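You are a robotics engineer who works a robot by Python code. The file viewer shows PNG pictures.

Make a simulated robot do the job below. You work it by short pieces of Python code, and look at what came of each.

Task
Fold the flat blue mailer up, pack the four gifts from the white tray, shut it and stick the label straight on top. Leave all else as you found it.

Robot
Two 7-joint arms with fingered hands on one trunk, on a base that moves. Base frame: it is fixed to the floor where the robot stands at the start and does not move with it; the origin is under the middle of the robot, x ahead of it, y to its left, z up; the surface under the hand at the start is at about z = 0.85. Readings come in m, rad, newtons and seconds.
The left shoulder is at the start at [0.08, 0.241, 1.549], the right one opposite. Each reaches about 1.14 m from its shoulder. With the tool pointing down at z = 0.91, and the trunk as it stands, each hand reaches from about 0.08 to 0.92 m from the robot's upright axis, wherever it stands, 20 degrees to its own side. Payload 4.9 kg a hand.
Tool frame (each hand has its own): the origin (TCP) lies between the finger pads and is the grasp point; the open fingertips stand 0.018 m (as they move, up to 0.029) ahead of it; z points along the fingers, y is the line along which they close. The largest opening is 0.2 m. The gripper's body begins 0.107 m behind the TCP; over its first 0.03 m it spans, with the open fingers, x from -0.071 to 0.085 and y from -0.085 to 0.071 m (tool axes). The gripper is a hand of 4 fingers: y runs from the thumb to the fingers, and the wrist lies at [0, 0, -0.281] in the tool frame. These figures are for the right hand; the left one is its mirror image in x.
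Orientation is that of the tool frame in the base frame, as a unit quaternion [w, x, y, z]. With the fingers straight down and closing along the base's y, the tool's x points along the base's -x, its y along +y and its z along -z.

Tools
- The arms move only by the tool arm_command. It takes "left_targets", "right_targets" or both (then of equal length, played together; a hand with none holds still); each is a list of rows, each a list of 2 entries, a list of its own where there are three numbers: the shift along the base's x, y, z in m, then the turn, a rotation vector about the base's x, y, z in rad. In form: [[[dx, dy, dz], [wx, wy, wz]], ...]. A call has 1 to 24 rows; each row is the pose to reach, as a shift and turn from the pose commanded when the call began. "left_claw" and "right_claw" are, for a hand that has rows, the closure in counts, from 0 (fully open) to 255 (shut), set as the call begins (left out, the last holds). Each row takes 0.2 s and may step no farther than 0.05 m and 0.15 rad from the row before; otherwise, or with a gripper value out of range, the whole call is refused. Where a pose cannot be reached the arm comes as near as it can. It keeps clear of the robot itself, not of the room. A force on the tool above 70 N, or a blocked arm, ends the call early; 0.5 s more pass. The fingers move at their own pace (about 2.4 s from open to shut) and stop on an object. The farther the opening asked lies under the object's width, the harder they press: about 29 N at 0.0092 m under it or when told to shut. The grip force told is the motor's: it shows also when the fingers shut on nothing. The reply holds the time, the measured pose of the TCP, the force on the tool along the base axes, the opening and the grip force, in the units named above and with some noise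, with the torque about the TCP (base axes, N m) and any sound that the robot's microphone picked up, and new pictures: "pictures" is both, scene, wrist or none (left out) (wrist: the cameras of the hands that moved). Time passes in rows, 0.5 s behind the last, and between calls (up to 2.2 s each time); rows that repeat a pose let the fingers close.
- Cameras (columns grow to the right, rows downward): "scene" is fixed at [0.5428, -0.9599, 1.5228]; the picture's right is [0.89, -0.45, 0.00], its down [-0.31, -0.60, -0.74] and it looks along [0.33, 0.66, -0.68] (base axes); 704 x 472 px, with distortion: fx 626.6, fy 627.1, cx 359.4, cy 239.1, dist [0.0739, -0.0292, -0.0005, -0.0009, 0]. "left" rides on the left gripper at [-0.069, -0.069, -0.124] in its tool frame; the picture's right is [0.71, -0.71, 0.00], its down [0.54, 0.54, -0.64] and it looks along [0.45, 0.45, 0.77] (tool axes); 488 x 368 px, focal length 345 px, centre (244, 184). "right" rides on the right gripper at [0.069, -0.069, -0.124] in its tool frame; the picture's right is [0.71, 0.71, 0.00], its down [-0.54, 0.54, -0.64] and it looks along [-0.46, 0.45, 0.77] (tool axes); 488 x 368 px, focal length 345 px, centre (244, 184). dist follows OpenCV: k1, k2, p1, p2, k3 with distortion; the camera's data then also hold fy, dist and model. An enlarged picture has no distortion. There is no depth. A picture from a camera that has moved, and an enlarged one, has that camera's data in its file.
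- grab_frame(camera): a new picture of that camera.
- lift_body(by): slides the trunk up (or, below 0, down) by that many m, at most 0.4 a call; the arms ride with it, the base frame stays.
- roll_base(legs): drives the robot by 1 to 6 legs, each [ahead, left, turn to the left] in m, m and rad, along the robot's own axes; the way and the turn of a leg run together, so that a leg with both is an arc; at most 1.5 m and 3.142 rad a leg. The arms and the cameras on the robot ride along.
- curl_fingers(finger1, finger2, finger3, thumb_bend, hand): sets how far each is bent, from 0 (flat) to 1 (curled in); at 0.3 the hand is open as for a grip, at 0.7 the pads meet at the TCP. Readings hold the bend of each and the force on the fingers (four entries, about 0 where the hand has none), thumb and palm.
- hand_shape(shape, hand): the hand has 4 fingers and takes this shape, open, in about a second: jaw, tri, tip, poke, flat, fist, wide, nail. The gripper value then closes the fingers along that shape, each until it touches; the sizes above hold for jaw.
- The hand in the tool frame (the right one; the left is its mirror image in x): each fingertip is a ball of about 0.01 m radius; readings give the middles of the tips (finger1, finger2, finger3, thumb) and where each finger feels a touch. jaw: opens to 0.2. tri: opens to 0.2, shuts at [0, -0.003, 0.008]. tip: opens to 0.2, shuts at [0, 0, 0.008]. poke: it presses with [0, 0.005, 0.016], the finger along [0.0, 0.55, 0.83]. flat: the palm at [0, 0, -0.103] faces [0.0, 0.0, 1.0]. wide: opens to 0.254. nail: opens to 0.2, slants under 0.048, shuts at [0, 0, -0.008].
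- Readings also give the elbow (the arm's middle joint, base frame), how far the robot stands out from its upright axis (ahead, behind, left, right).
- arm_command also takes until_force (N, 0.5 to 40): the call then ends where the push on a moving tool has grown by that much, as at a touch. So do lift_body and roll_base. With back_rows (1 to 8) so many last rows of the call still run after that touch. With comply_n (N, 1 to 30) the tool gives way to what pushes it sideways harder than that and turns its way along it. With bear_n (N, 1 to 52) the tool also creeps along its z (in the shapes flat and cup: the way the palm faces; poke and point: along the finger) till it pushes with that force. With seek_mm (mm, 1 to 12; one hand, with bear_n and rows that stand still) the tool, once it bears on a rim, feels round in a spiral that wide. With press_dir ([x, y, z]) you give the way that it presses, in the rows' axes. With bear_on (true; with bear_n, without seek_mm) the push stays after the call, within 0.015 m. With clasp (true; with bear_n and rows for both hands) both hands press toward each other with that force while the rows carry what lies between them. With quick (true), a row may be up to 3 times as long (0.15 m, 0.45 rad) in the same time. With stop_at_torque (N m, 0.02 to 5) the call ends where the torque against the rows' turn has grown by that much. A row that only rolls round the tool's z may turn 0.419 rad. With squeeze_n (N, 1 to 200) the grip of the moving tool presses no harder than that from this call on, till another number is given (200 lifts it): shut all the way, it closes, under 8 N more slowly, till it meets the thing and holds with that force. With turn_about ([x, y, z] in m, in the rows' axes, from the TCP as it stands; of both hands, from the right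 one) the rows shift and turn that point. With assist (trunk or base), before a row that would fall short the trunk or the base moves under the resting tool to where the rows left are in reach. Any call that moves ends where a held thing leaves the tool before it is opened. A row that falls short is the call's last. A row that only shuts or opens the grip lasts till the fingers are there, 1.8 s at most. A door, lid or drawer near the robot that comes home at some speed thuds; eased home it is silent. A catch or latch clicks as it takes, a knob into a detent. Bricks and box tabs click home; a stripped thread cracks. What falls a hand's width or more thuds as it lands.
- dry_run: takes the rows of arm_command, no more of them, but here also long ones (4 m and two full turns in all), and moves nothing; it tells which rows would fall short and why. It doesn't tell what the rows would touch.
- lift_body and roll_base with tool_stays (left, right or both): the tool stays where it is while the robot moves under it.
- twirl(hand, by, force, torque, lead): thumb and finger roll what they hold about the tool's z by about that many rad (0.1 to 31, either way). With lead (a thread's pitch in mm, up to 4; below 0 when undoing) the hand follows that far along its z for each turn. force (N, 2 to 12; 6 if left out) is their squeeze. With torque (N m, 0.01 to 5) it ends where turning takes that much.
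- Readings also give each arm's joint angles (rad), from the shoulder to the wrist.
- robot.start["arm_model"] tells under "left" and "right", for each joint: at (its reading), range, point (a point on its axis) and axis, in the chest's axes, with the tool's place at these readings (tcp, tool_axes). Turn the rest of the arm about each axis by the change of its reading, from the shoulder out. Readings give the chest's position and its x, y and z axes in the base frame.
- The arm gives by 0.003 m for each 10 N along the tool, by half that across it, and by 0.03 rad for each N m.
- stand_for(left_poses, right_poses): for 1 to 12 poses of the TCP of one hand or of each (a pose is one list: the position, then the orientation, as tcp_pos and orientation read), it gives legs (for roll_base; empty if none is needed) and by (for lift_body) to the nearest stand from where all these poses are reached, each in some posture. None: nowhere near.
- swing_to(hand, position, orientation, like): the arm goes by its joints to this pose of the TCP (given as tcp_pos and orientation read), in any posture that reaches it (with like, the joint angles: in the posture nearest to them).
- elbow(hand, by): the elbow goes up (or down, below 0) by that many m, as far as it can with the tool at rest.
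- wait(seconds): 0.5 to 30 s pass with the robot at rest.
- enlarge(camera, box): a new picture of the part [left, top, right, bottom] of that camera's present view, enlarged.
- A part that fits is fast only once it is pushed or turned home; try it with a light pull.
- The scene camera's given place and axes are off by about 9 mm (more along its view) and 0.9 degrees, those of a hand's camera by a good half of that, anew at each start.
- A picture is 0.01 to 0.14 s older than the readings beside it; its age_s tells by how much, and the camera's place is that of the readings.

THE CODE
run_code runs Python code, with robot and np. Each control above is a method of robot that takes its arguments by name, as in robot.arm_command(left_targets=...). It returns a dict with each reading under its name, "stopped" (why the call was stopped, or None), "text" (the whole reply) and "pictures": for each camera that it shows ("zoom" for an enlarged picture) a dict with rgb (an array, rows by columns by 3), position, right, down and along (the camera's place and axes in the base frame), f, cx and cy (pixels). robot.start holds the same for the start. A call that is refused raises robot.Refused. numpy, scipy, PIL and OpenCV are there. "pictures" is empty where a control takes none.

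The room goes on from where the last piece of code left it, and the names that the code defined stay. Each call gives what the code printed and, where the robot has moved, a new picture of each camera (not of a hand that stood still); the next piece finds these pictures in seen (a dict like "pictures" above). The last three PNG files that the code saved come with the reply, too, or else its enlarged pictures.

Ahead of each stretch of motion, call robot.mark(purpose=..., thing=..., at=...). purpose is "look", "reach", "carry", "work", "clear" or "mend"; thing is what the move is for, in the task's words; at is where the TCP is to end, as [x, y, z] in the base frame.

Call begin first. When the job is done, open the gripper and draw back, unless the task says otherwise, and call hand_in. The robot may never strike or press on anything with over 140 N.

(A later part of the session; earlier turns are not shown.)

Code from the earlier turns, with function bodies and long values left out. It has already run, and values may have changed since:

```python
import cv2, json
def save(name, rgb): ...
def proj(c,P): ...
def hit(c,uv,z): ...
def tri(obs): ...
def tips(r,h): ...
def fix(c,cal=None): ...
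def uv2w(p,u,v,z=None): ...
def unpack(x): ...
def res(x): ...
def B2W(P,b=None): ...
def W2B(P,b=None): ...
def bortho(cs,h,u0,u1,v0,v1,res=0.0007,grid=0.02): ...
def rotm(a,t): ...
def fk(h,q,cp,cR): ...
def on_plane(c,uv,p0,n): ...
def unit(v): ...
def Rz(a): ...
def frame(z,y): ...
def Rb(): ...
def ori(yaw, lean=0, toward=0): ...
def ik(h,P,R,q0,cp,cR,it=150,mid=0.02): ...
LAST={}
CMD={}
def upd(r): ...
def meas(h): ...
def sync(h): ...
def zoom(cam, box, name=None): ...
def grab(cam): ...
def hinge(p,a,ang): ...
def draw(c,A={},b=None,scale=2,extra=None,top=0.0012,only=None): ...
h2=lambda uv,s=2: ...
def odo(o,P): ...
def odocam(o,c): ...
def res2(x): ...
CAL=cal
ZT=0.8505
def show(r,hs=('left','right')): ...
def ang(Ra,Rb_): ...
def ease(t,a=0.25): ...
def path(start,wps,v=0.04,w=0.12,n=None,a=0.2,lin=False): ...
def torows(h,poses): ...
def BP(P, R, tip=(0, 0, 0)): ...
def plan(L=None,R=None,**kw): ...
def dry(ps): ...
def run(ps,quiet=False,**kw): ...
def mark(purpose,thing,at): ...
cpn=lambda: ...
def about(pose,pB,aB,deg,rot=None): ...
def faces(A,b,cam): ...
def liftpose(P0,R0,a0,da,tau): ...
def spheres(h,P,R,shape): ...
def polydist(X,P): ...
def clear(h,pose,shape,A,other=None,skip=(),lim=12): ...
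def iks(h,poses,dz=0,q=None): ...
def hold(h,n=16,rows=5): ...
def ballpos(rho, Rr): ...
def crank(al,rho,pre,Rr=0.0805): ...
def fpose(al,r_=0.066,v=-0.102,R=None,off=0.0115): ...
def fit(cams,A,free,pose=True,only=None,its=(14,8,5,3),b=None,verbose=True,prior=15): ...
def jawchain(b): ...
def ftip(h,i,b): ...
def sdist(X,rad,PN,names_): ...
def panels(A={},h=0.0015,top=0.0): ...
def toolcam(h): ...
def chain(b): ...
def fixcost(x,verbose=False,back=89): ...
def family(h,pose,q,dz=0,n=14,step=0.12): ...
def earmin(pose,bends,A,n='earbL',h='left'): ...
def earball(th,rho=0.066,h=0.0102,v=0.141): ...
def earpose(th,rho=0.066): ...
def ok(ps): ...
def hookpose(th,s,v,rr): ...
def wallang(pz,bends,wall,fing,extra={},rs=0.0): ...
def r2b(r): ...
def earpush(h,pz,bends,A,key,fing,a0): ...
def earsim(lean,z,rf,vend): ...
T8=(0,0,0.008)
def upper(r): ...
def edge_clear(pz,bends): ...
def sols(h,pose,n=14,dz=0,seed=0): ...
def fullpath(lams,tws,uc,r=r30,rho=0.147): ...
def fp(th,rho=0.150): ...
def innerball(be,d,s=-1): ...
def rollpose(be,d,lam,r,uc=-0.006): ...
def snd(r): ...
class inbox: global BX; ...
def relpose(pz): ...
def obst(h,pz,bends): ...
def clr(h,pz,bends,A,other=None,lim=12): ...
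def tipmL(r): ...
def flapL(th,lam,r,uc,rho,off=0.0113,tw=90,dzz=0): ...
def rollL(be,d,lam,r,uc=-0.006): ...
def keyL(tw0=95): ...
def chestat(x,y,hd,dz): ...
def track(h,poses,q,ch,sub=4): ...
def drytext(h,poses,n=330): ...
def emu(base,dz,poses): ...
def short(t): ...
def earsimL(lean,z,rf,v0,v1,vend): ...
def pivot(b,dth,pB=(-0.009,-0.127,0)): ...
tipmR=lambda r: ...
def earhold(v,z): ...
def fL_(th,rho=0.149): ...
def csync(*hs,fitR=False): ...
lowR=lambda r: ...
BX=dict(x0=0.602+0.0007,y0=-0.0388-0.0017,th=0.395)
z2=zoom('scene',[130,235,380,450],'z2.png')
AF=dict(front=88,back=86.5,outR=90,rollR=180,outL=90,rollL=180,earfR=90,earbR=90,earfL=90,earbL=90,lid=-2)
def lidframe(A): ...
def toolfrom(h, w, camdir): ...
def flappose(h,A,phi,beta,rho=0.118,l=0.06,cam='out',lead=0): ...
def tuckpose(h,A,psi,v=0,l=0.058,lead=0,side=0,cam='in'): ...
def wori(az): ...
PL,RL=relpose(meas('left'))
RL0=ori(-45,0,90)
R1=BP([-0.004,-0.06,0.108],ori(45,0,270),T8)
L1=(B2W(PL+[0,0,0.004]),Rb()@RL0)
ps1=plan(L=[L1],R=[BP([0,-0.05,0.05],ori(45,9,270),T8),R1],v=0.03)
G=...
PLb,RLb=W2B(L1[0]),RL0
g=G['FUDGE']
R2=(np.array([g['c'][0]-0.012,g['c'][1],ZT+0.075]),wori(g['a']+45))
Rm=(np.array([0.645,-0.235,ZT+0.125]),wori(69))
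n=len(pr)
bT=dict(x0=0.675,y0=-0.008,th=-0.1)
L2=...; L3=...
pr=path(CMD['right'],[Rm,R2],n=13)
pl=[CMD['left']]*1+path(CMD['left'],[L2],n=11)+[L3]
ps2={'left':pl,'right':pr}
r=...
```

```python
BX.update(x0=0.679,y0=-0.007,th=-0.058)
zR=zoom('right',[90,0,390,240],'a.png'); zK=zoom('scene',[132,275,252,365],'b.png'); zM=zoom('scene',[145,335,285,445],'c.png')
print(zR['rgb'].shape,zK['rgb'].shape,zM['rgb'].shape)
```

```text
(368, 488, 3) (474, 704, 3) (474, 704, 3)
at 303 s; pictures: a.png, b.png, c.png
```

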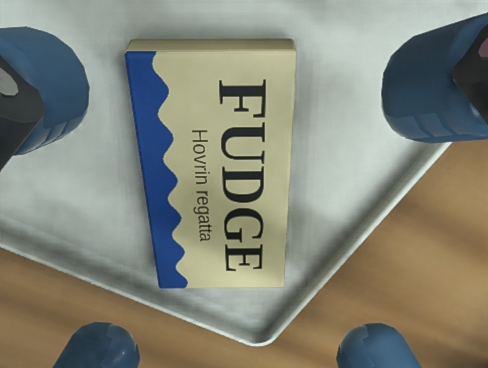

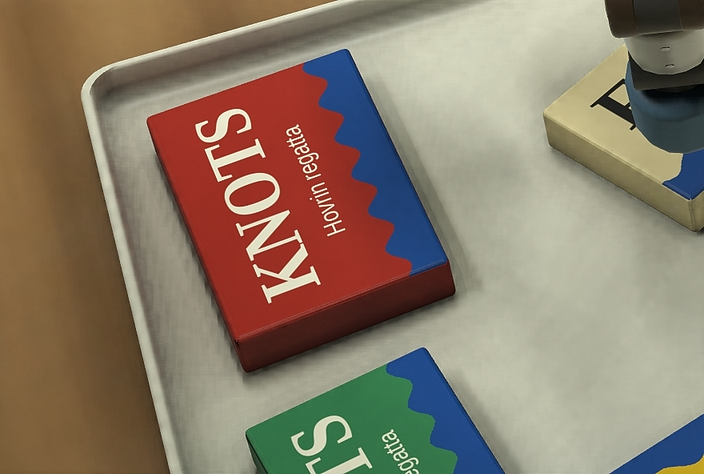

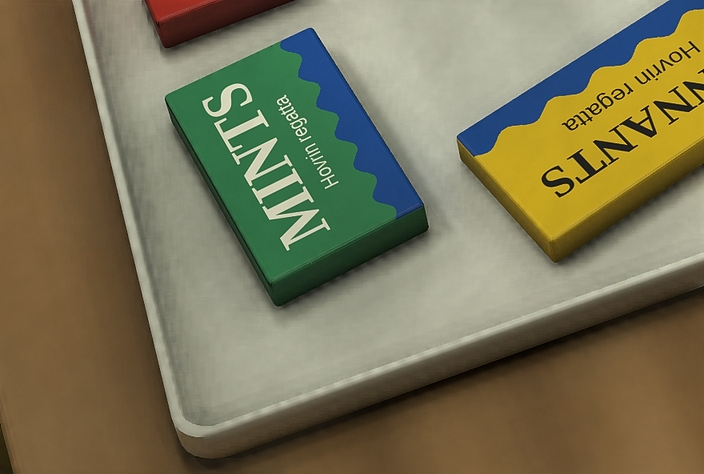

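```python
fz2=fix(z2); fR=fix(zR); fK=fix(zK); fM=fix(zM)
sc=[(293,134),(399,49),(458,81),(355,171)]; hc=[(297,50),(284,287),(158,288),(125,50)]
for a_,b_ in zip(sc,hc):
    P,e=tri([(fz2,a_),(fR,b_)]); print((P-[0,0,ZT]).round(4),e)
def rect(c,uvs,z):
    P=np.array([hit(c,u,z) for u in uvs]); e1=(P[1]-P[0]+P[2]-P[3])/2; e2=(P[3]-P[0]+P[2]-P[1])/2
    return P.mean(0).round(4),round(np.linalg.norm(e1),4),round(np.linalg.norm(e2),4),round(np.degrees(np.arctan2(e1[1],e1[0])),1),round(np.degrees(np.arctan2(e2[1],e2[0])),1)
for z in(0.016,0.020,0.024): print(z,'hand',rect(fR,hc,ZT+z),'scene',rect(fz2,sc,ZT+z))
def height(c,top,bot,z):
    P=hit(c,top,z); hs=np.linspace(0,0.04,161); uv=proj(c,P-hs[:,None]*[0,0,1]); return hs[np.linalg.norm(uv-bot,axis=1).argmin()]
print('th KNOTS',height(fK,(237,338),(245,372),ZT+.02),height(fK,(449,262),(455,295),ZT+.02),'MINTS',height(fM,(273,280),(278,306),ZT+.02),'PEN',height(fM,(552,237),(556,262),ZT+.02),'FUDGE',height(fK,(694,202),(697,231),ZT+.02),'rim',height(fM,(195,428),(203,459),ZT+.02),height(fM,(600,283),(603,319),ZT+.02))
z=ZT+0.02
print('KNOTS',rect(fK,[(146,117),(347,47),(449,262),(237,338)],z)); print('MINTS',rect(fM,[(163,94),(311,26),(425,205),(273,280)],z)); print('PEN',rect(fz2,[(318,290),(456,203),(506,251),(365,343)],z))
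for zz in(0.016,0.02): print('rim inner',[hit(fK,u,ZT+zz).round(4) for u in[(92,100),(118,220),(150,370),(172,470)]],[hit(fM,u,ZT+zz).round(4) for u in[(97,100),(140,270),(172,395)]],'left rim',[hit(fK,u,ZT+zz).round(4) for u in[(120,66),(340,3)]])
print([hit(fK,u,z).round(4) for u in[(146,117),(237,338)]],[hit(fM,u,z).round(4) for u in[(163,94),(273,280)]])
print('tray corner',tri([(fz2,(444,27)),(fR,(259,345))]))
```

```text
[ 0.6649 -0.3308  0.0239] [0.001, 0.001]
[ 0.7557 -0.2847  0.0193] [0.0014, 0.0014]
[ 0.7775 -0.3351  0.0227] [0.0015, 0.0015]
[ 0.6887 -0.3783  0.0234] [0.0012, 0.0012]
0.016 hand (array([ 0.7235, -0.3317,  0.8665]), np.float64(0.1015), np.float64(0.0558), np.float64(26.1), np.float64(-63.8)) scene (array([ 0.7245, -0.3252,  0.8665]), np.float64(0.1), np.float64(0.0534), np.float64(25.8), np.float64(-63.7))
0.02 hand (array([ 0.7213, -0.3325,  0.8705]), np.float64(0.0993), np.float64(0.0546), np.float64(26.1), np.float64(-63.8)) scene (array([ 0.7234, -0.329 ,  0.8705]), np.float64(0.0994), np.float64(0.0531), np.float64(25.8), np.float64(-63.7))
0.024 hand (array([ 0.7191, -0.3333,  0.8745]), np.float64(0.097), np.float64(0.0533), np.float64(26.1), np.float64(-63.8)) scene (array([ 0.7223, -0.3329,  0.8745]), np.float64(0.0988), np.float64(0.0527), np.float64(25.8), np.float64(-63.7))
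th KNOTS 0.013000000000000001 0.012750000000000001 MINTS 0.01225 PEN 0.012 FUDGE 0.01125 rim 0.015 0.0175
KNOTS (array([ 0.5999, -0.3232,  0.8705]), np.float64(0.0549), np.float64(0.0869), np.float64(0.3), np.float64(-89.0))
MINTS (array([ 0.5955, -0.432 ,  0.8705]), np.float64(0.0466), np.float64(0.0792), np.float64(5.7), np.float64(-83.0))
PEN (array([ 0.6934, -0.4625,  0.8705]), np.float64(0.0991), np.float64(0.0482), np.float64(13.3), np.float64(-76.7))
rim inner [array([ 0.5603, -0.263 ,  0.8665]), array([ 0.5563, -0.3095,  0.8665]), array([ 0.5515, -0.363 ,  0.8665]), array([ 0.5486, -0.3962,  0.8665])] [array([ 0.5492, -0.3847,  0.8665]), array([ 0.5452, -0.45  ,  0.8665]), array([ 0.5426, -0.4936,  0.8665])] left rim [array([ 0.5701, -0.2537,  0.8665]), array([ 0.6304, -0.2575,  0.8665])]
rim inner [array([ 0.5602, -0.2673,  0.8705]), array([ 0.5562, -0.3134,  0.8705]), array([ 0.5514, -0.3666,  0.8705]), array([ 0.5486, -0.3997,  0.8705])] [array([ 0.5492, -0.3882,  0.8705]), array([ 0.5452, -0.4531,  0.8705]), array([ 0.5426, -0.4965,  0.8705])] left rim [array([ 0.5699, -0.258 ,  0.8705]), array([ 0.6299, -0.2618,  0.8705])]
[array([ 0.5716, -0.2802,  0.8705]), array([ 0.5733, -0.3665,  0.8705])] [array([ 0.5672, -0.3951,  0.8705]), array([ 0.5773, -0.4735,  0.8705])]
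tray corner (array([ 0.792 , -0.2786,  0.8708]), [0.0007, 0.0007])
at 303 s; pictures: none, as the robot has not moved
```

```python
AF.update(back=88,lid=-4)
G['FUDGE']['c']=[0.722,-0.332]; G['PENNANTS']['c']=[0.6922,-0.465]; G['PENNANTS']['a']=13.5; G['KNOTS'].update(c=[0.599,-0.326],a=90.8); G['MINTS'].update(c=[0.5945,-0.4345],a=96.6)
for cam in('in','left','right','out'):
    print(cam); iks('left',[tuckpose('left',AF,p,v=0.04,cam=cam) for p in(0,25,50,70,90)])
```

```text
in
   left dz 0 err 0.000 margin 0.53 [ 0.59  1.43 -1.71  1.54  1.52 -1.48  0.32] elbow [0.62 0.39 1.5 ]
   left dz 0 err 0.000 margin 0.59 [ 0.71  1.42 -1.81  1.98  1.   -1.38  0.72] elbow [0.6  0.44 1.49]
   left dz 0 err 0.000 margin 0.37 [ 0.78  1.22 -1.97  2.2   0.29 -1.56  0.91] elbow [0.57 0.45 1.4 ]
   left dz 0 err 0.000 margin 0.39 [ 1.12  0.7  -2.12  2.17 -0.5  -1.47  0.56] elbow [0.39 0.45 1.21]
   left dz 0 err 0.000 margin 0.23 [ 1.14  0.69 -2.33  1.97 -1.   -1.4   0.87] elbow [0.38 0.45 1.2 ]
left
   left dz 0 err 0.000 margin 0.53 [ 0.59  1.43 -1.71  1.54  1.53 -1.47 -1.25] elbow [0.62 0.39 1.5 ]
   left dz 0 err 0.000 margin 0.59 [ 0.71  1.43 -1.82  1.98  1.   -1.38 -0.85] elbow [0.6  0.44 1.5 ]
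   left dz 0 err 0.000 margin 0.37 [ 0.77  1.22 -1.98  2.2   0.29 -1.56 -0.65] elbow [0.57 0.45 1.4 ]
   left dz 0 err 0.000 margin 0.39 [ 1.11  0.71 -2.12  2.17 -0.5  -1.47 -1.  ] elbow [0.39 0.45 1.22]
   left dz 0 err 0.000 margin 0.23 [ 1.14  0.69 -2.33  1.97 -1.   -1.4  -0.7 ] elbow [0.38 0.45 1.21]
right
   left dz 0 err 0.000 margin 0.52 [ 0.59  1.41 -1.7   1.54  1.51 -1.49  1.89] elbow [0.62 0.39 1.49]
   left dz 0 err 0.000 margin 0.53 [ 0.73  1.32 -1.74  1.98  0.94 -1.47  2.23] elbow [0.59 0.44 1.45]
   left dz 0 err 0.000 margin 0.36 [ 0.97  0.67 -1.74  2.2  -0.01 -1.65  1.88] elbow [0.42 0.42 1.21]
   left dz 0 err 0.000 margin 0.39 [ 1.21  0.61 -2.13  2.17 -0.54 -1.41  2.03] elbow [0.36 0.44 1.19]
   left dz 0 err 0.000 margin 0.22 [ 1.22  0.64 -2.34  1.97 -1.04 -1.34  2.4 ] elbow [0.35 0.45 1.19]
out
   left dz 0 err 0.000 margin 0.18 [ 0.58  1.44 -1.72  1.54  1.54 -1.46 -2.82] elbow [0.62 0.38 1.5 ]
   left dz 0 err 0.000 margin 0.59 [ 0.68  1.51 -1.88  1.98  1.05 -1.3  -2.37] elbow [0.61 0.43 1.53]
   left dz 0 err 0.000 margin 0.37 [ 0.68  1.42 -2.08  2.2   0.38 -1.49 -2.  ] elbow [0.61 0.43 1.48]
   left dz 0 err 0.000 margin 0.39 [ 0.87  0.99 -2.17  2.17 -0.35 -1.62 -2.25] elbow [0.5  0.45 1.3 ]
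   left dz 0 err 0.000 margin 0.24 [ 1.06  0.74 -2.33  1.97 -0.96 -1.47 -2.23] elbow [0.41 0.45 1.22]
at 303 s; pictures: none, as the robot has not moved
```

```python
g=G['FUDGE']; Rg=wori(g['a']+45)
P1=(np.array([*g['c'],ZT+0.04]),Rg); P2=(np.array([*g['c'],ZT+0.016]),Rg)
pr=path(CMD['right'],[P1,P2],n=10,a=0); ps={'right':pr,'left':[CMD['left']]*10}
if ok(ps):
    mark('reach','gift (fudge)',P2[0]+[0,0,0.007])
    r=run(ps,left_claw=222,until_force=3,pictures='wrist'); snd(r)
    print(r['right_tcp_pos'],(tips(r,'right')-[0,0,ZT]).round(4),r['right_force'])
```

```text
10 rows: ok
t 305.4 stopped stopped in row 9 (right hand): the force on the tool changed by as much as was asked; the commanded pose now lies on the row's line, as far along as the tool got | sound: []
  right tcpB [  61.9 -322.2   34.5] F_B [-0.6  0.2  2. ] w 0.1075 bend [0.49, 0.49, 0.49, 0.48] ff [0.0, 1.8, 0.0, 0.0, 0.1, 0.0]
    tipsB [[1.0, -305.5, 27.1], [78.7, -262.3, 27.6], [122.5, -339.6, 26.7], [45.4, -383.3, 25.8]] q [0.73, 0.88, -1.6, 1.26, 0.91, -1.34, -0.82] elb [0.3419, -0.4695, 1.285]
  left tcpB [  4.2 122.4  31.8] F_B [ 0.5  0.9 -0.1] w 0.0416 bend [0.72, 0.72, 0.72, 0.63] ff [18.7, 15.4, 15.1, 0.0, 14.1, 0.0]
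    tipsB [[-2.9, 110.1, 33.4], [10.4, 111.0, 32.2], [9.2, 134.7, 34.8], [-5.9, 134.1, 33.2]] q [0.98, 0.3, -1.31, 1.64, 0.3, -1.71, -0.33] elb [0.3295, 0.3246, 1.1475]
    right off by [ 0.1 -0.2 18.5] mm 0.013 rad
    left off by [ 1.5 -0.4  0.5] mm 0.012 rad
sound: ["stopped in row 9 (right hand): the force on the tool changed by as much as was asked; the commanded pose now lies on the row's line, as far along as the tool got"]
[0.7221, -0.3322, 0.885] [[ 0.6623 -0.312   0.0271]
 [ 0.7424 -0.2734  0.0276]
 [ 0.7816 -0.3532  0.0267]
 [ 0.7021 -0.3923  0.0258]] [-0.6, 0.2, 2.0]
at 305 s; pictures: scene, right
```

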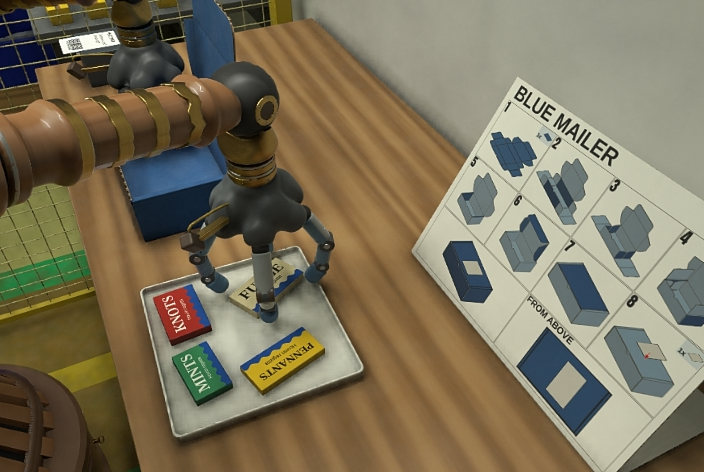

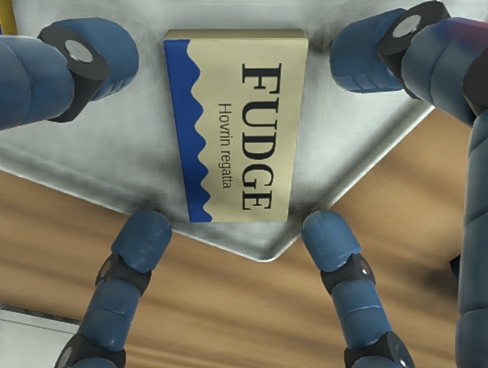

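```python
print([l for l in r['text'].split('\n') if 'touch' in l.lower()])
zR2=zoom('right',[130,10,440,275],'a.png'); f2=fix(zR2); c1=fix(r['pictures']['right'])
hc2=[(307,39),(287,221),(189,222),(163,40)]
for a_,b_ in zip(hc,hc2):
    P,e=tri([(fR,a_),(c1,b_)]); print((P-[0,0,ZT]).round(4),e)
for z in(0.016,0.018,0.020,0.022): print(z,rect(c1,hc2,ZT+z),rect(fR,hc,ZT+z))
print('rim',[hit(c1,u,ZT+0.0176).round(4) for u in[(284,250),(330,204),(380,155),(425,109)]])
```

```text
['left_touch: [[-0.0092, 0.0023, 0.0004], [-0.002, 0.0083, 0.0006], [0.007, -0.003, -0.0007], [-0.0018, -0.0095, -0.0009]]', 'right_touch: [-, [0.0031, 0.064, 0.0191], -, -]']
[ 0.6647 -0.3301  0.0205] [0.0, 0.0]
[ 0.7533 -0.2858  0.0199] [0.0004, 0.0004]
[ 0.7796 -0.3345  0.0178] [0.0005, 0.0005]
[ 0.6778 -0.3767  0.0491] [0.0002, 0.0002]
0.016 (array([ 0.7233, -0.3309,  0.8665]), np.float64(0.1012), np.float64(0.0557), np.float64(26.4), np.float64(-63.6)) (array([ 0.7235, -0.3317,  0.8665]), np.float64(0.1015), np.float64(0.0558), np.float64(26.1), np.float64(-63.8))
0.018 (array([ 0.7221, -0.3315,  0.8685]), np.float64(0.0998), np.float64(0.0549), np.float64(26.4), np.float64(-63.6)) (array([ 0.7224, -0.3321,  0.8685]), np.float64(0.1004), np.float64(0.0552), np.float64(26.1), np.float64(-63.8))
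0.02 (array([ 0.7208, -0.3321,  0.8705]), np.float64(0.0983), np.float64(0.0541), np.float64(26.4), np.float64(-63.6)) (array([ 0.7213, -0.3325,  0.8705]), np.float64(0.0993), np.float64(0.0546), np.float64(26.1), np.float64(-63.8))
0.022 (array([ 0.7196, -0.3327,  0.8725]), np.float64(0.0968), np.float64(0.0533), np.float64(26.4), np.float64(-63.6)) (array([ 0.7202, -0.3329,  0.8725]), np.float64(0.0981), np.float64(0.0539), np.float64(26.1), np.float64(-63.8))
rim [array([ 0.778 , -0.2724,  0.8681]), array([ 0.7332, -0.2699,  0.8681]), array([ 0.6956, -0.2674,  0.8681]), array([ 0.6675, -0.2663,  0.8681])]
at 305 s; pictures: a.png
```

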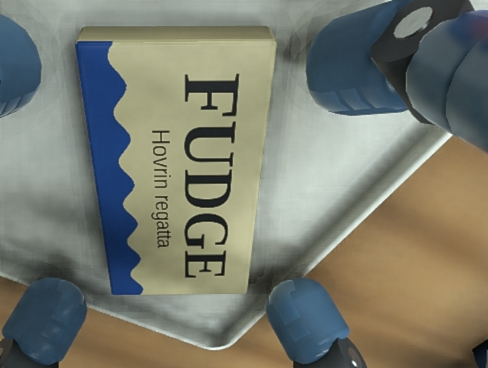

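```python
ea=np.array([np.cos(np.radians(26.2)),np.sin(np.radians(26.2)),0]); eb=np.array([-ea[1],ea[0],0])
c0=np.array([0.7218,-0.3319,ZT])-0.0075*ea-0.0005*eb
P0=(c0+[0,0,0.036],Rg); P1=(c0+[0,0,0.033],Rg); P2=(c0+[0,0,0.017],Rg)
pr=path(CMD['right'],[P0],n=2,a=0)+path(P0,[P2],n=4,a=0); ps={'right':pr,'left':[CMD['left']]*len(pr)}
if ok(ps):
    mark('reach','gift (fudge)',P2[0]+[0,0,0.006])
    r=run(ps,left_claw=192,right_claw=163,until_force=2,pictures='wrist'); snd(r)
    print(r['right_tcp_pos'],(tips(r,'right')-[0,0,ZT]).round(4),r['right_force'],r['right_touch'])
```

```text
6 rows: ok
t 307.2 stopped stopped in row 6 (right hand): the force on the tool changed by as much as was asked; the commanded pose now lies on the row's line, as far along as the tool got | sound: []
  right tcpB [  56.3 -325.6   22.2] F_B [-0.6 -0.1 -0.8] w 0.0902 bend [0.52, 0.52, 0.52, 0.52] ff [0.0, 0.6, 0.4, 0.0, 0.0, 0.0]
    tipsB [[3.2, -310.9, 15.0], [71.5, -273.1, 14.4], [109.0, -339.6, 13.7], [40.9, -378.6, 15.2]] q [0.74, 0.86, -1.61, 1.26, 0.89, -1.34, -0.82] elb [0.3402, -0.4628, 1.2787]
  left tcpB [  4.3 122.5  32. ] F_B [ 1.2  0.3 -0.2] w 0.0635 bend [0.58, 0.58, 0.57, 0.57] ff [0.0, 0.0, 0.1, 0.1, 0.1, 0.1]
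    tipsB [[-26.6, 95.3, 24.1], [31.9, 92.4, 23.9], [34.9, 150.4, 23.3], [-23.4, 152.9, 23.7]] q [0.98, 0.3, -1.31, 1.64, 0.3, -1.71, -0.33] elb [0.3295, 0.3246, 1.1475]
    right off by [1.  0.4 5.2] mm 0.008 rad
    left off by [0.1 0.  0.2] mm 0.003 rad
sound: ["stopped in row 6 (right hand): the force on the tool changed by as much as was asked; the commanded pose now lies on the row's line, as far along as the tool got"]
[0.7163, -0.3353, 0.8727] [[ 0.6642 -0.3176  0.015 ]
 [ 0.7345 -0.2838  0.0144]
 [ 0.7681 -0.3524  0.0137]
 [ 0.6979 -0.3874  0.0152]] [-0.6, -0.1, -0.8] [None, [0.0022, 0.0687, 0.008], [-0.0548, 0.0041, 0.0203], None]
at 307 s; pictures: scene, right, left
```

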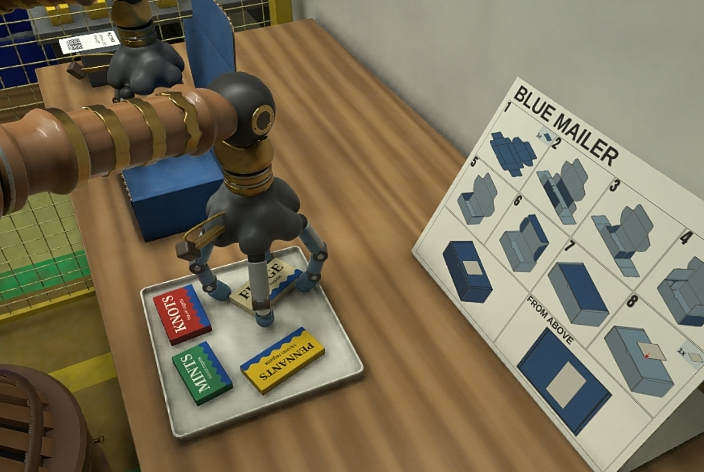

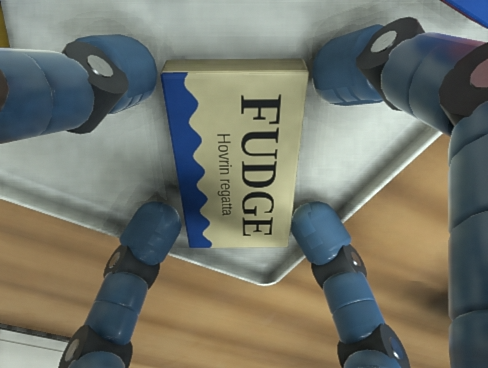

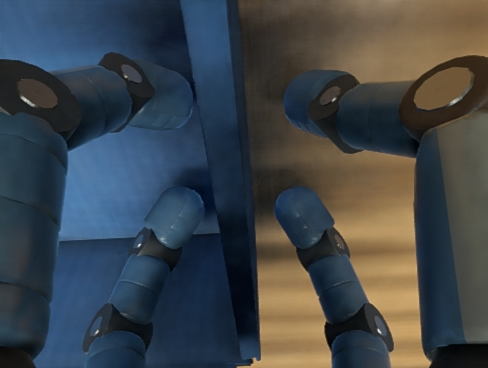

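```python
def gdraw(c,P,scale=2,boxes=()):
    c=fix(c); im=cv2.resize(np.ascontiguousarray(c['rgb']),None,fx=scale,fy=scale,interpolation=cv2.INTER_CUBIC)
    for X in np.asarray(P).reshape(-1,3):
        uv=proj(c,X[None])[0]; q=tuple(int(x) for x in np.round((uv+0.5)*scale-0.5))
        if abs(uv).max()<5000: cv2.circle(im,q,int(scale*c['f']*0.011/((X-c['position'])@c['along'])),(0,255,0),1,cv2.LINE_AA); cv2.circle(im,q,2,(0,255,0),-1)
    for Q in boxes:
        uv=proj(c,np.array(Q)); cv2.polylines(im,[np.round(((uv+0.5)*scale-0.5)*8).astype(np.int32)],True,(255,0,255),1,cv2.LINE_AA,3)
    return im
def gcorn(g,z):
    a=np.radians(g['a']); e1=np.array([np.cos(a),np.sin(a),0]); e2=np.array([-e1[1],e1[0],0]); c=np.array([*g['c'],ZT+z])
    return [c+s*e1*g['L']/2+t*e2*g['W']/2 for s,t in((-1,1),(1,1),(1,-1),(-1,-1))]
cR=r['pictures']['right']; save('a.png',gdraw(cR,tips(r,'right'),boxes=[gcorn(G['FUDGE'],0.018),gcorn(G['FUDGE'],0.004)]))
c1=fix(cR)
for z in(0.014,0.016,0.018,0.020): print(z,rect(c1,[(308,71),(288,247),(188,248),(161,72)],ZT+z))
```

```text
0.014 (array([ 0.7241, -0.3283,  0.8645]), np.float64(0.1037), np.float64(0.0569), np.float64(26.2), np.float64(-63.7))
0.016 (array([ 0.7227, -0.3289,  0.8665]), np.float64(0.1021), np.float64(0.056), np.float64(26.2), np.float64(-63.7))
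0.018 (array([ 0.7212, -0.3296,  0.8685]), np.float64(0.1005), np.float64(0.0551), np.float64(26.2), np.float64(-63.7))
0.02 (array([ 0.7197, -0.3303,  0.8705]), np.float64(0.0989), np.float64(0.0542), np.float64(26.2), np.float64(-63.7))
at 307 s; pictures: a.png
```

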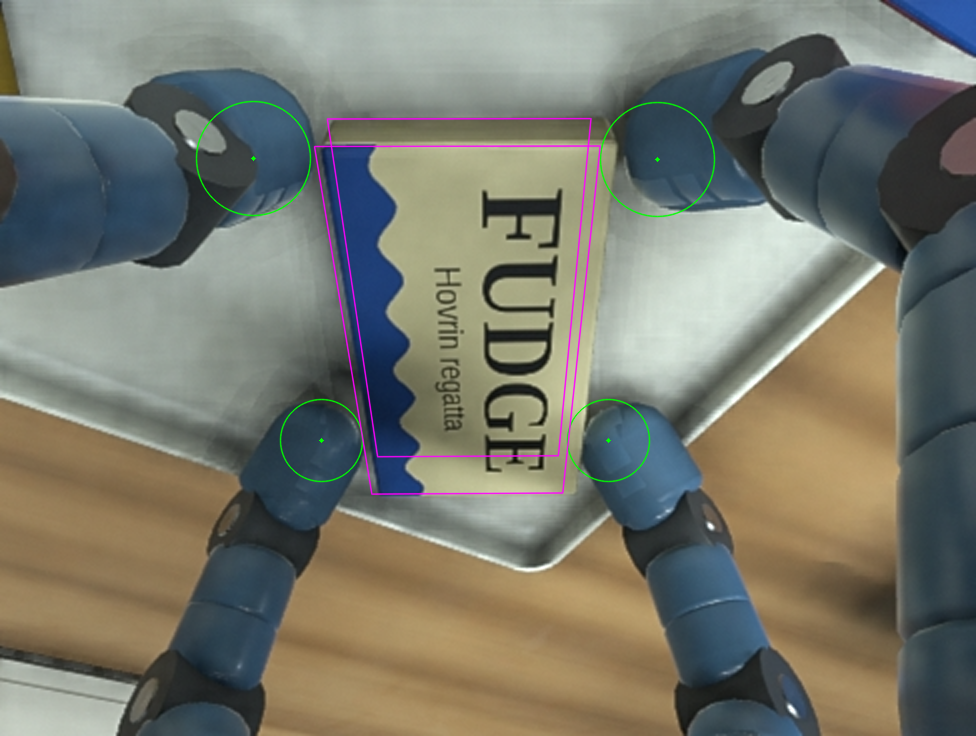

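```python
Pg=(meas('right')[0]+0.003*ea-0.0005*eb,Rg)
L1=BP([0.004,0.128,0.115],ori(-45,0,90),T8)
pl=path(CMD['left'],[L1],n=4); ps={'left':pl,'right':[Pg]*4}
if ok(ps):
    mark('clear','mailer',L1[0])
    r=run(ps,quiet=True)
    mark('reach','gift (fudge)',Pg[0])
    r=run({'right':[Pg]*2},right_claw=200,squeeze_n=14,pictures='wrist'); print(r['right_touch'],r['right_grip_force'])
```

```text
4 rows: ok
t 310.7 stopped None | sound: []
  right tcpB [  57.4 -324.9   23. ] F_B [-0.6  1.  -0.6] w 0.0762 bend [0.55, 0.56, 0.56, 0.55] ff [14.0, 10.3, 10.6, 0.0, 13.2, 0.1]
    tipsB [[12.8, -308.6, 14.1], [67.3, -279.5, 15.4], [100.4, -340.1, 16.1], [45.0, -369.2, 16.3]] q [0.74, 0.86, -1.61, 1.26, 0.89, -1.34, -0.81] elb [0.3399, -0.4635, 1.2771]
    right off by [-1.7 -0.4  0.8] mm 0.005 rad
Traceback (most recent call last):
  File "code172", line 8, in <module>
    r=run({'right':[Pg]*2},right_claw=200,squeeze_n=14,pictures='wrist'); print(r['right_touch'],r['right_grip_force'])
                                                                                                 ~^^^^^^^^^^^^^^^^^^^^
KeyError: 'right_grip_force'
at 311 s; pictures: scene, right, left
```

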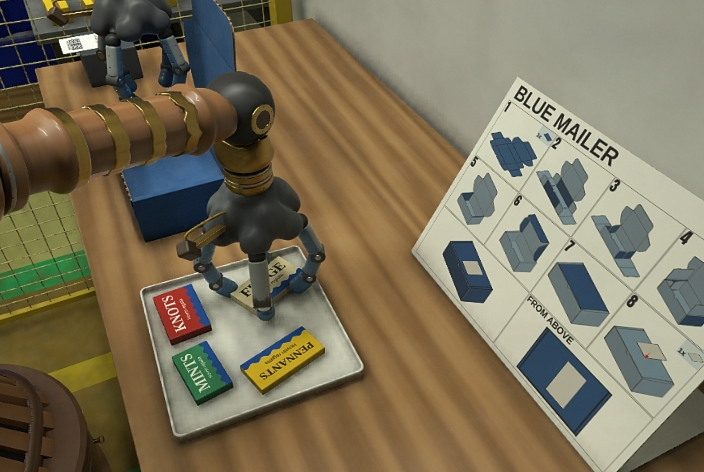

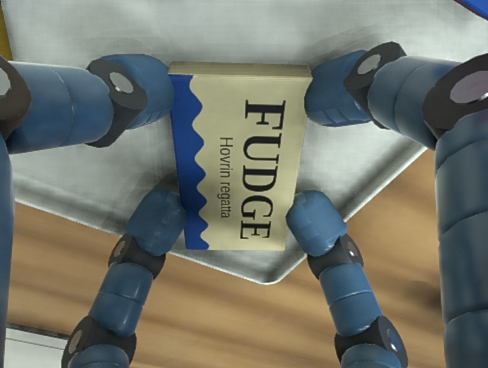

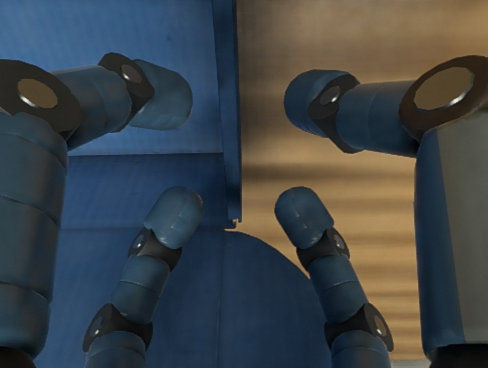

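```python
print(r['right_touch']); P_,R_=meas('right'); print((P_+np.array(r['right_touch'])@R_.T-[0,0,ZT]).round(4))
cL=grab('left'); cS=grab('scene')
A_,b_=fit([cL,cS],AF,['lid'])
save('a.png',draw(cL,A_,b_)); save('b.png',draw(cS,A_,b_)[0:560,100:700])
```

```text
[[0.0425, -0.0016, 0.0075], [-0.0021, 0.0407, 0.0067], [-0.0402, 0.0022, 0.0064], [0.0051, -0.0414, 0.0069]]
[[ 0.6768 -0.3223  0.0154]
 [ 0.7328 -0.297   0.0162]
 [ 0.7562 -0.3458  0.0167]
 [ 0.6991 -0.3722  0.0162]]
fit {'x0': 0.6791, 'y0': -0.0104, 'th': -0.0445} {'lid': -3.3} n 199 med 0.84 mm
at 311 s; pictures: a.png, b.png
```

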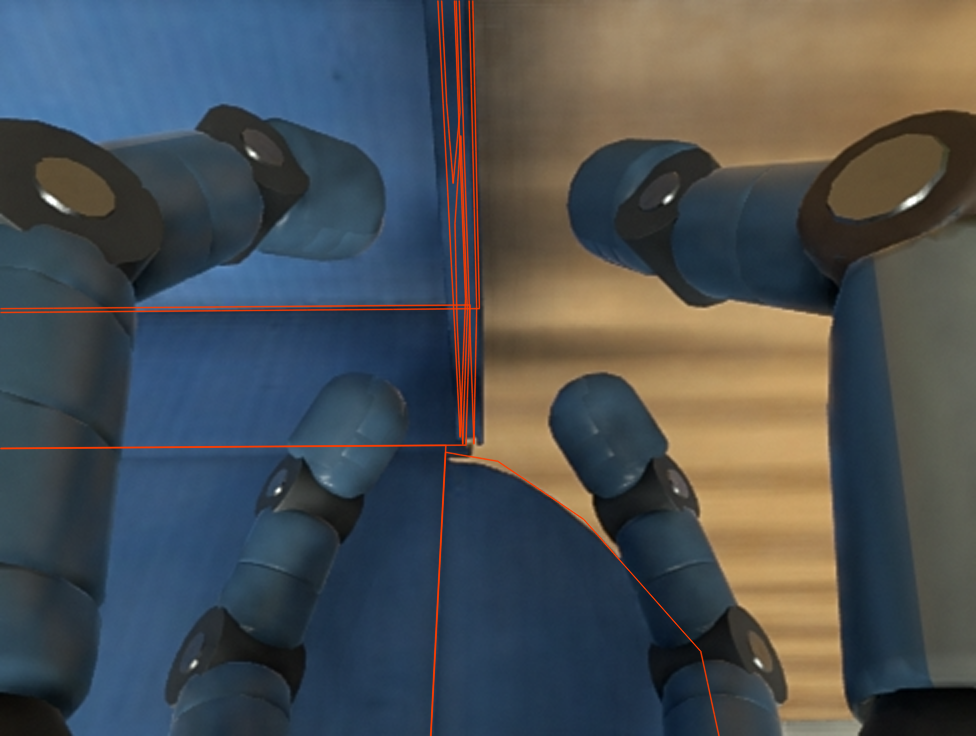

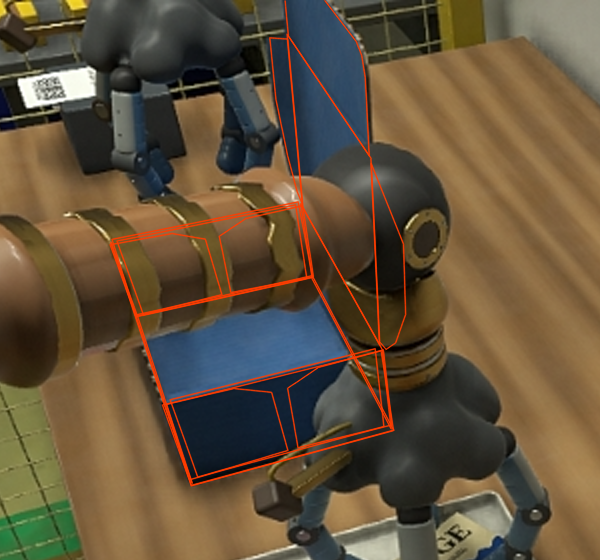

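```python
BX.update(x0=0.679,y0=-0.009,th=-0.05); AF.update(lid=-3.5)
def check(ps,bends,A,lim=10,every=1):
    n=len(next(iter(ps.values())))
    for i in range(0,n,every):
        o=[]
        for h,x in ps.items():
            oh='left' if h=='right' else 'right'; op=ps[oh][i] if oh in ps else CMD[oh]
            o+=[h[0]+':'+s for s in clr(h,x[i],[bends[h]]*4,A,other=(oh,op,[bends[oh]]*4),lim=lim) if not('hands' in s and (int(s.split()[-1])>40 or h=='left' and 'right' in ps)) and not (('-table' in s or '-tray' in s or '-disp' in s) and int(s.split()[-1])>lim)]
        if o: print(' ',i,o)
Rp=ori(45)
P_=CMD['right'][0]
wR=[(P_+[-0.008,-0.003,0.045],Rg),(np.array([0.672,-0.27,ZT+0.115]),wori(58)),BP([-0.012,-0.13,0.132],Rp),BP([-0.008,0.0,0.128],Rp),BP([-0.004,0.038,0.10],Rp),BP([-0.003,0.042,0.045],Rp)]
pr=path(CMD['right'],wR,v=0.04); n=len(pr)
Lw=BP([0.0,0.25,0.25],ori(-100))
pl=path(CMD['left'],[BP([-0.008,0.2,0.17],ori(-55)),Lw],n=10); pl+=[Lw]*(n-10)
ps={'left':pl,'right':pr}; ok(ps); check(ps,{'left':0.57,'right':0.55},AF,lim=14)
rr=robot.dry_run(left_targets=torows('left',pl[:10])); print(rr['left_elbow'],rr['left_joint angles'])
print(np.round(tuckpose('left',AF,0,v=0.04,cam='left')[1][:,1],2), np.round(Lw[1][:,1],2))
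```

```text
16 rows: ok
  0 ['r:f1.2-tray -10', 'r:f1.2-table 11']
  1 ['r:f1.2-tray 3']
Traceback (most recent call last):
  File "code174", line 17, in <module>
    rr=robot.dry_run(left_targets=torows('left',pl[:10])); print(rr['left_elbow'],rr['left_joint angles'])
                                                                 ~~^^^^^^^^^^^^^^
KeyError: 'left_elbow'
at 311 s; pictures: scene
```

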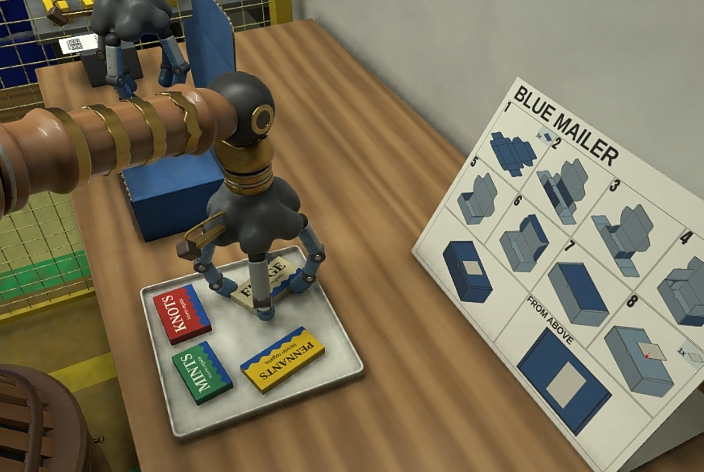

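```python
print(np.round(tuckpose('left',AF,0,v=0.04,cam='left')[1][:,1],2), np.round(Lw[1][:,1],2))
iks('left',pl[1:10:2])
c_,R_=cpn(); q,_,_,pts=ik('left',*Lw,LAST['left_joint angles'],c_,R_)
if pts[3][1]<0.57:
    mark('carry','gift (fudge)',BP([-0.003,0.042,0.016],Rp,T8)[0])
    r=run(ps,pictures='both'); snd(r); print(r['right_touch'])
```

```text
[-0.74 -0.67  0.07] [-0.22 -0.97  0.  ]
   left dz 0 err 0.000 margin 0.55 [ 1.05  1.08 -1.88  1.89  1.01 -1.46  0.22] elbow [0.49 0.52 1.35]
   left dz 0 err 0.000 margin 0.59 [ 1.09  1.27 -1.94  1.97  1.14 -1.36  0.04] elbow [0.49 0.56 1.42]
   left dz 0 err 0.000 margin 0.55 [ 1.12  1.35 -1.94  2.01  1.21 -1.34 -0.23] elbow [0.49 0.58 1.46]
   left dz 0 err 0.000 margin 0.54 [ 1.14  1.4  -1.92  2.03  1.26 -1.34 -0.51] elbow [0.49 0.59 1.48]
   left dz 0 err 0.000 margin 0.54 [ 1.14  1.41 -1.91  2.02  1.28 -1.35 -0.65] elbow [0.49 0.59 1.48]
at 311 s; pictures: none, as the robot has not moved
```

```python
Lw=BP([-0.005,0.225,0.19],ori(-60,8,180))
pl=path(CMD['left'],[BP([-0.008,0.19,0.155],ori(-50,4,180)),Lw],n=8); pl+=[Lw]*(n-8)
ps={'left':pl,'right':pr}; g_=ok(ps); check(ps,{'left':0.57,'right':0.55},AF,lim=14)
q,_,_,pts=ik('left',*Lw,LAST['left_joint angles'],c_,R_); print(q.round(2),pts[3].round(2))
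if g_ and pts[3][1]<0.57:
    mark('carry','gift (fudge)',BP([-0.003,0.042,0.016],Rp,T8)[0])
    r=run(ps,pictures='both'); snd(r); print(r['right_touch'])
```

```text
16 rows: ok
  0 ['r:f1.2-tray -10', 'r:f1.2-table 11']
  1 ['r:f1.2-tray 3']
[ 1.22  1.12 -1.9   2.06  0.9  -1.45  0.05] [0.44 0.58 1.36]
at 311 s; pictures: scene
```

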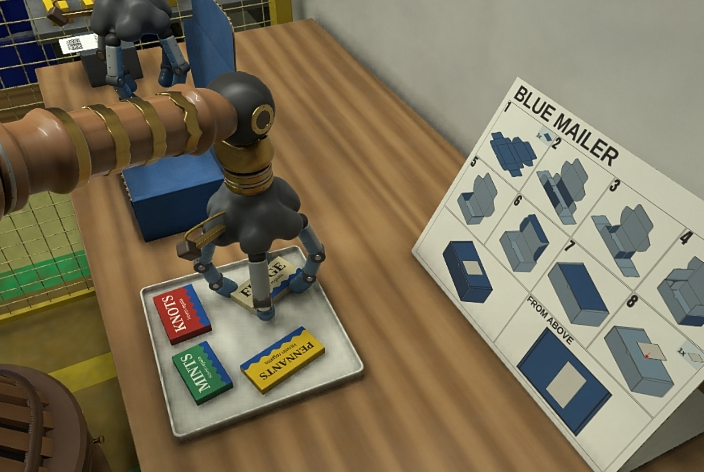

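```python
print(LAST['left_elbow'],LAST['left_joint angles'])
Lw=BP([0.0,0.222,0.15],ori(-50))
pl=path(CMD['left'],[Lw],n=6); pl+=[Lw]*(n-6)
ps={'left':pl,'right':pr}; g_=ok(ps); check(ps,{'left':0.57,'right':0.55},AF,lim=14)
q,_,_,pts=ik('left',*Lw,LAST['left_joint angles'],c_,R_); print(q.round(2),pts[3].round(2))
if g_ and pts[3][1]<0.578:
    mark('carry','gift (fudge)',BP([-0.003,0.042,0.016],Rp,T8)[0])
    r=run(ps,pictures='both'); snd(r); print(r['right_touch'])
```

```text
[0.347, 0.338, 1.1515] [0.955, 0.344, -1.255, 1.826, 0.349, -1.911, -0.243]
16 rows: ok
  0 ['r:f1.2-tray -10', 'r:f1.2-table 11']
  1 ['r:f1.2-tray 3']
[ 1.15  1.09 -1.89  1.89  1.01 -1.45  0.14] [0.46 0.55 1.35]
t 315.2 stopped None | sound: []
  left tcpB [ -2.1 221.3 151.8] F_B [-0.7 -0.1  0.1] w 0.0635 bend [0.58, 0.58, 0.57, 0.57] ff [0.0, 0.1, 0.0, 0.0, 0.0, 0.1]
    tipsB [[-34.0, 195.3, 143.8], [24.4, 190.2, 143.9], [29.6, 248.1, 143.2], [-28.6, 252.8, 143.3]] q [1.19, 0.34, -1.3, 1.92, 0.36, -1.99, -0.48] elb [0.3221, 0.3671, 1.1539]
  right tcpB [-3.6 42.3 45.2] F_B [ 0.5  0.2 -1.3] w 0.0762 bend [0.55, 0.56, 0.56, 0.55] ff [17.3, 14.9, 15.6, 0.0, 16.6, 0.0]
    tipsB [[-34.6, 78.2, 36.2], [27.1, 77.1, 37.6], [26.5, 8.5, 38.7], [-36.0, 9.6, 38.5]] q [0.13, 0.74, -1.4, 1.3, 0.72, -1.49, 0.2] elb [0.409, -0.2784, 1.2435]
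    left off by [-2.1 -0.7  1.8] mm 0.003 rad
    right off by [-0.6  0.3  0.2] mm 0.006 rad
sound: []
[[0.0417, -0.0017, 0.008], [-0.002, 0.0414, 0.0067], [-0.0408, 0.0025, 0.0075], [0.0056, -0.0416, 0.0076]]
at 315 s; pictures: scene, right, left
```

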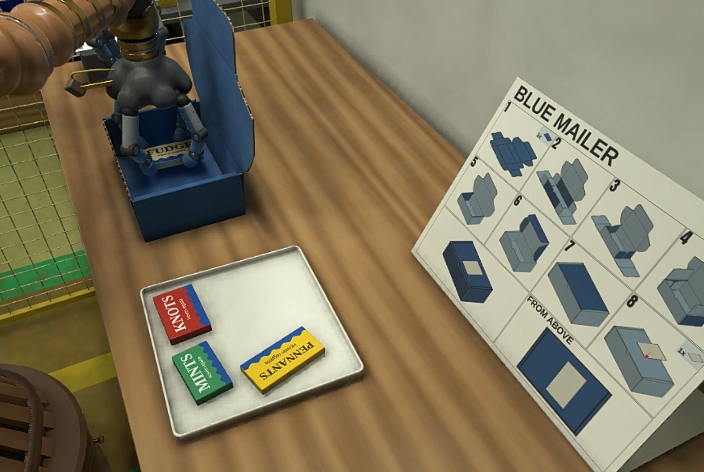

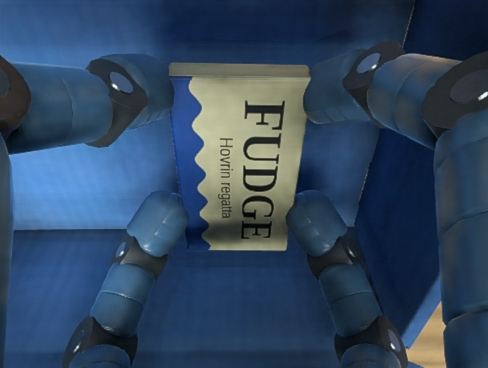

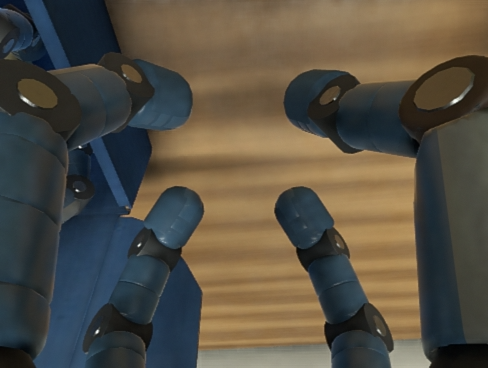

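```python
Pd=BP([-0.003,0.042,0.012],Rp,T8)
r=run({'right':path(CMD['right'],[Pd],n=5,a=0)},until_force=3); snd(r)
if r['stopped'] and W2B(meas('right')[0])[2]<0.028:
    CMD['right']=(CMD['right'][0],Pd[1])
    g=G['PENNANTS']; Rg=wori(g['a']+45); Pv=(np.array([g['c'][0]-0.004,g['c'][1],ZT+0.06]),Rg)
    wR=[BP([-0.003,0.040,0.075],Rp),BP([-0.006,0.015,0.122],Rp),BP([-0.012,-0.15,0.128],Rp),(np.array([0.68,-0.36,ZT+0.11]),wori(55)),Pv]
    pr=[CMD['right']]+path(CMD['right'],wR,v=0.042); ps={'right':pr}; g_=ok(ps); check(ps,{'left':0.57,'right':0.52},AF,lim=5)
    if g_:
        mark('reach','gift (pennants)',[*g['c'],ZT+0.023])
        r=run(ps,right_claw=162,pictures='both'); snd(r)
        cR=r['pictures']['right']; save('a.png',gdraw(cR,tips(r,'right'),boxes=[gcorn(g,0.018)]))
```

```text
t 317.3 stopped stopped in row 5 (right hand): the force on the tool changed by as much as was asked; the commanded pose now lies on the row's line, as far along as the tool got | sound: []
  right tcpB [-4.  43.5 20.7] F_B [-0.1  0.1 -0.5] w 0.0762 bend [0.55, 0.56, 0.56, 0.55] ff [17.9, 15.3, 16.3, 0.0, 16.7, 0.0]
    tipsB [[-34.6, 79.4, 13.8], [26.8, 78.3, 13.2], [26.1, 9.7, 14.2], [-36.4, 10.8, 13.9]] q [0.11, 0.72, -1.39, 1.25, 0.71, -1.44, 0.18] elb [0.4046, -0.2729, 1.2414]
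    right off by [-1.   1.5  0.7] mm 0.006 rad
sound: ["stopped in row 5 (right hand): the force on the tool changed by as much as was asked; the commanded pose now lies on the row's line, as far along as the tool got"]
19 rows: ok
  0 ['r:f1.2-base -0', 'r:f1.2-table 3']
t 323.0 stopped None | sound: []
  right tcpB [  31.  -456.7   61.1] F_B [-0.8 -0.4  1.2] w 0.0934 bend [0.51, 0.51, 0.51, 0.51] ff [0.0, 0.1, 0.0, 0.0, 0.0, 0.1]
    tipsB [[-19.3, -430.2, 52.3], [57.1, -407.6, 53.2], [80.9, -483.3, 53.1], [4.3, -505.8, 53.1]] q [0.96, 0.88, -1.56, 1.31, 0.88, -1.42, -0.81] elb [0.2794, -0.5109, 1.2827]
    right off by [-1.  -1.8  1.1] mm 0.002 rad
sound: []
at 323 s; pictures: scene, right, a.png
```

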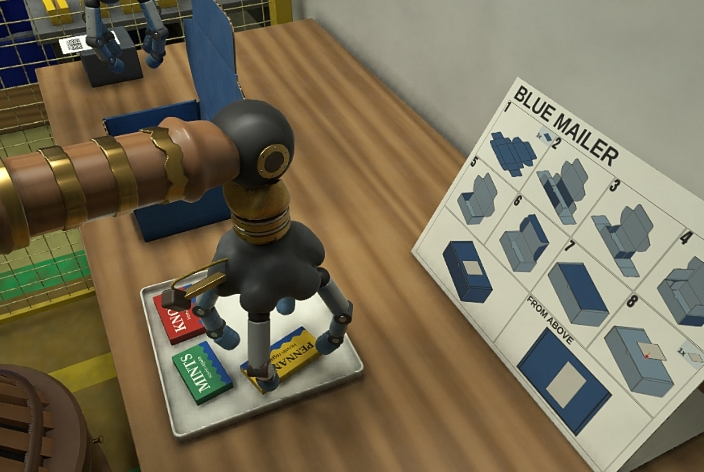

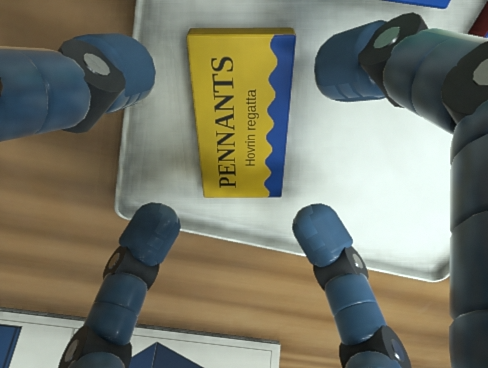

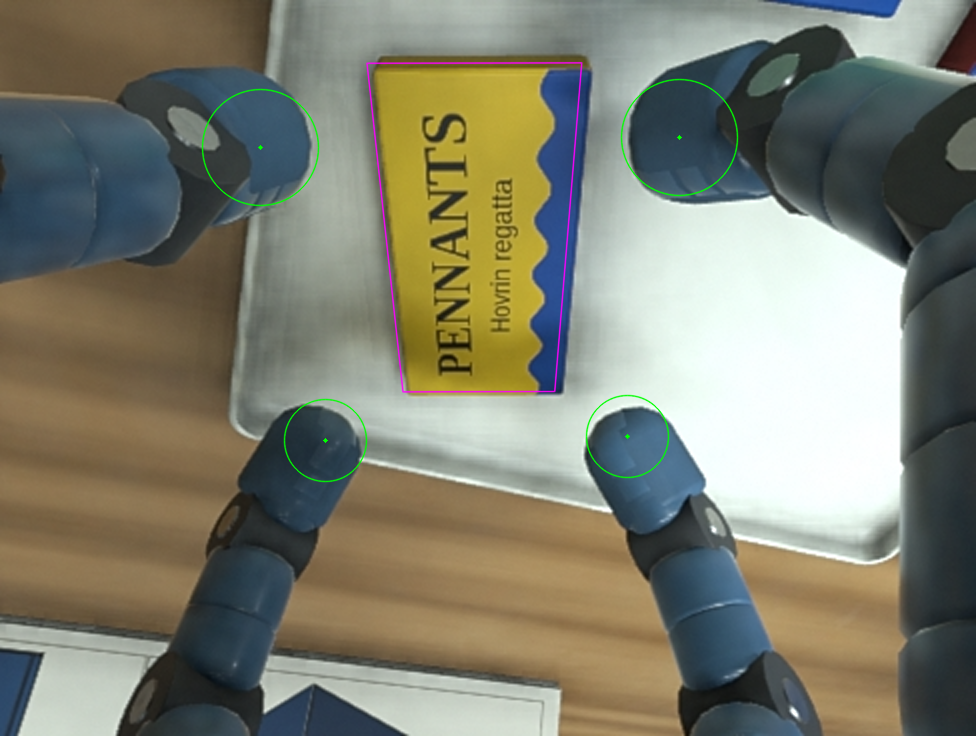

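```python
g['c']=[0.6922,-0.4635]
P1=(np.array([*g['c'],ZT+0.045]),Rg); P2=(np.array([*g['c'],ZT+0.017]),Rg)
r=run({'right':path(CMD['right'],[P1,P2],n=8,a=0)},until_force=2.5,pictures='none'); zt=meas('right')[0][2]-ZT
if zt<0.025:
    Pg=(np.array([*g['c'],meas('right')[0][2]]),Rg)
    r=run({'right':[Pg]*2},right_claw=210,squeeze_n=14,pictures='wrist'); print(r['right_touch'])
    if min(np.array(r['right_finger forces'])[[0,1,2,4]])>5:
        P_=Pg[0]
        wR=[(P_+[-0.002,0.003,0.04],Rg),(np.array([0.675,-0.35,ZT+0.112]),wori(52)),BP([-0.010,-0.15,0.132],Rp),BP([-0.004,-0.06,0.122],Rp),BP([0,-0.043,0.085],Rp),BP([0,-0.042,0.036],Rp)]
        ps={'right':path(CMD['right'],wR,v=0.04)}; g_=ok(ps); check(ps,{'left':0.57,'right':0.56},AF,lim=6)
        if g_:
            mark('carry','gift (pennants)',BP([0,-0.042,0.014],Rp,T8)[0])
            r=run(ps,pictures='both'); snd(r)
```

```text
t 325.3 stopped stopped in row 8 (right hand): the force on the tool changed by as much as was asked; the commanded pose now lies on the row's line, as far along as the tool got | sound: []
  right tcpB [  37.1 -455.    25. ] F_B [-0.   0.9 -0.1] w 0.0923 bend [0.52, 0.51, 0.51, 0.52] ff [0.0, 0.1, 0.1, 0.0, 0.9, 0.0]
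    tipsB [[-12.3, -427.8, 15.9], [63.3, -405.9, 17.1], [86.9, -481.7, 17.0], [10.4, -504.0, 17.0]] q [0.91, 0.86, -1.56, 1.21, 0.88, -1.35, -0.84] elb [0.2924, -0.504, 1.2762]
    right off by [ 1.2 -1.7  8. ] mm 0.004 rad
t 326.2 stopped None | sound: []
  right tcpB [  34.7 -453.2   28.2] F_B [-0.3 -0.5  1.9] w 0.0673 bend [0.56, 0.56, 0.57, 0.56] ff [3.9, 3.5, 3.7, 0.1, 3.8, 0.0]
    tipsB [[-4.6, -430.8, 20.2], [54.4, -414.0, 19.6], [72.0, -475.8, 20.6], [13.2, -492.4, 20.8]] q [0.91, 0.86, -1.56, 1.22, 0.88, -1.35, -0.84] elb [0.2901, -0.5036, 1.277]
    right off by [-1.2  0.   3.2] mm 0.007 rad
[[0.0396, -0.0031, 0.0117], [-0.0037, 0.0392, 0.0124], [-0.0384, 0.003, 0.012], [0.0047, -0.0396, 0.0114]]
at 326 s; pictures: scene, right
```

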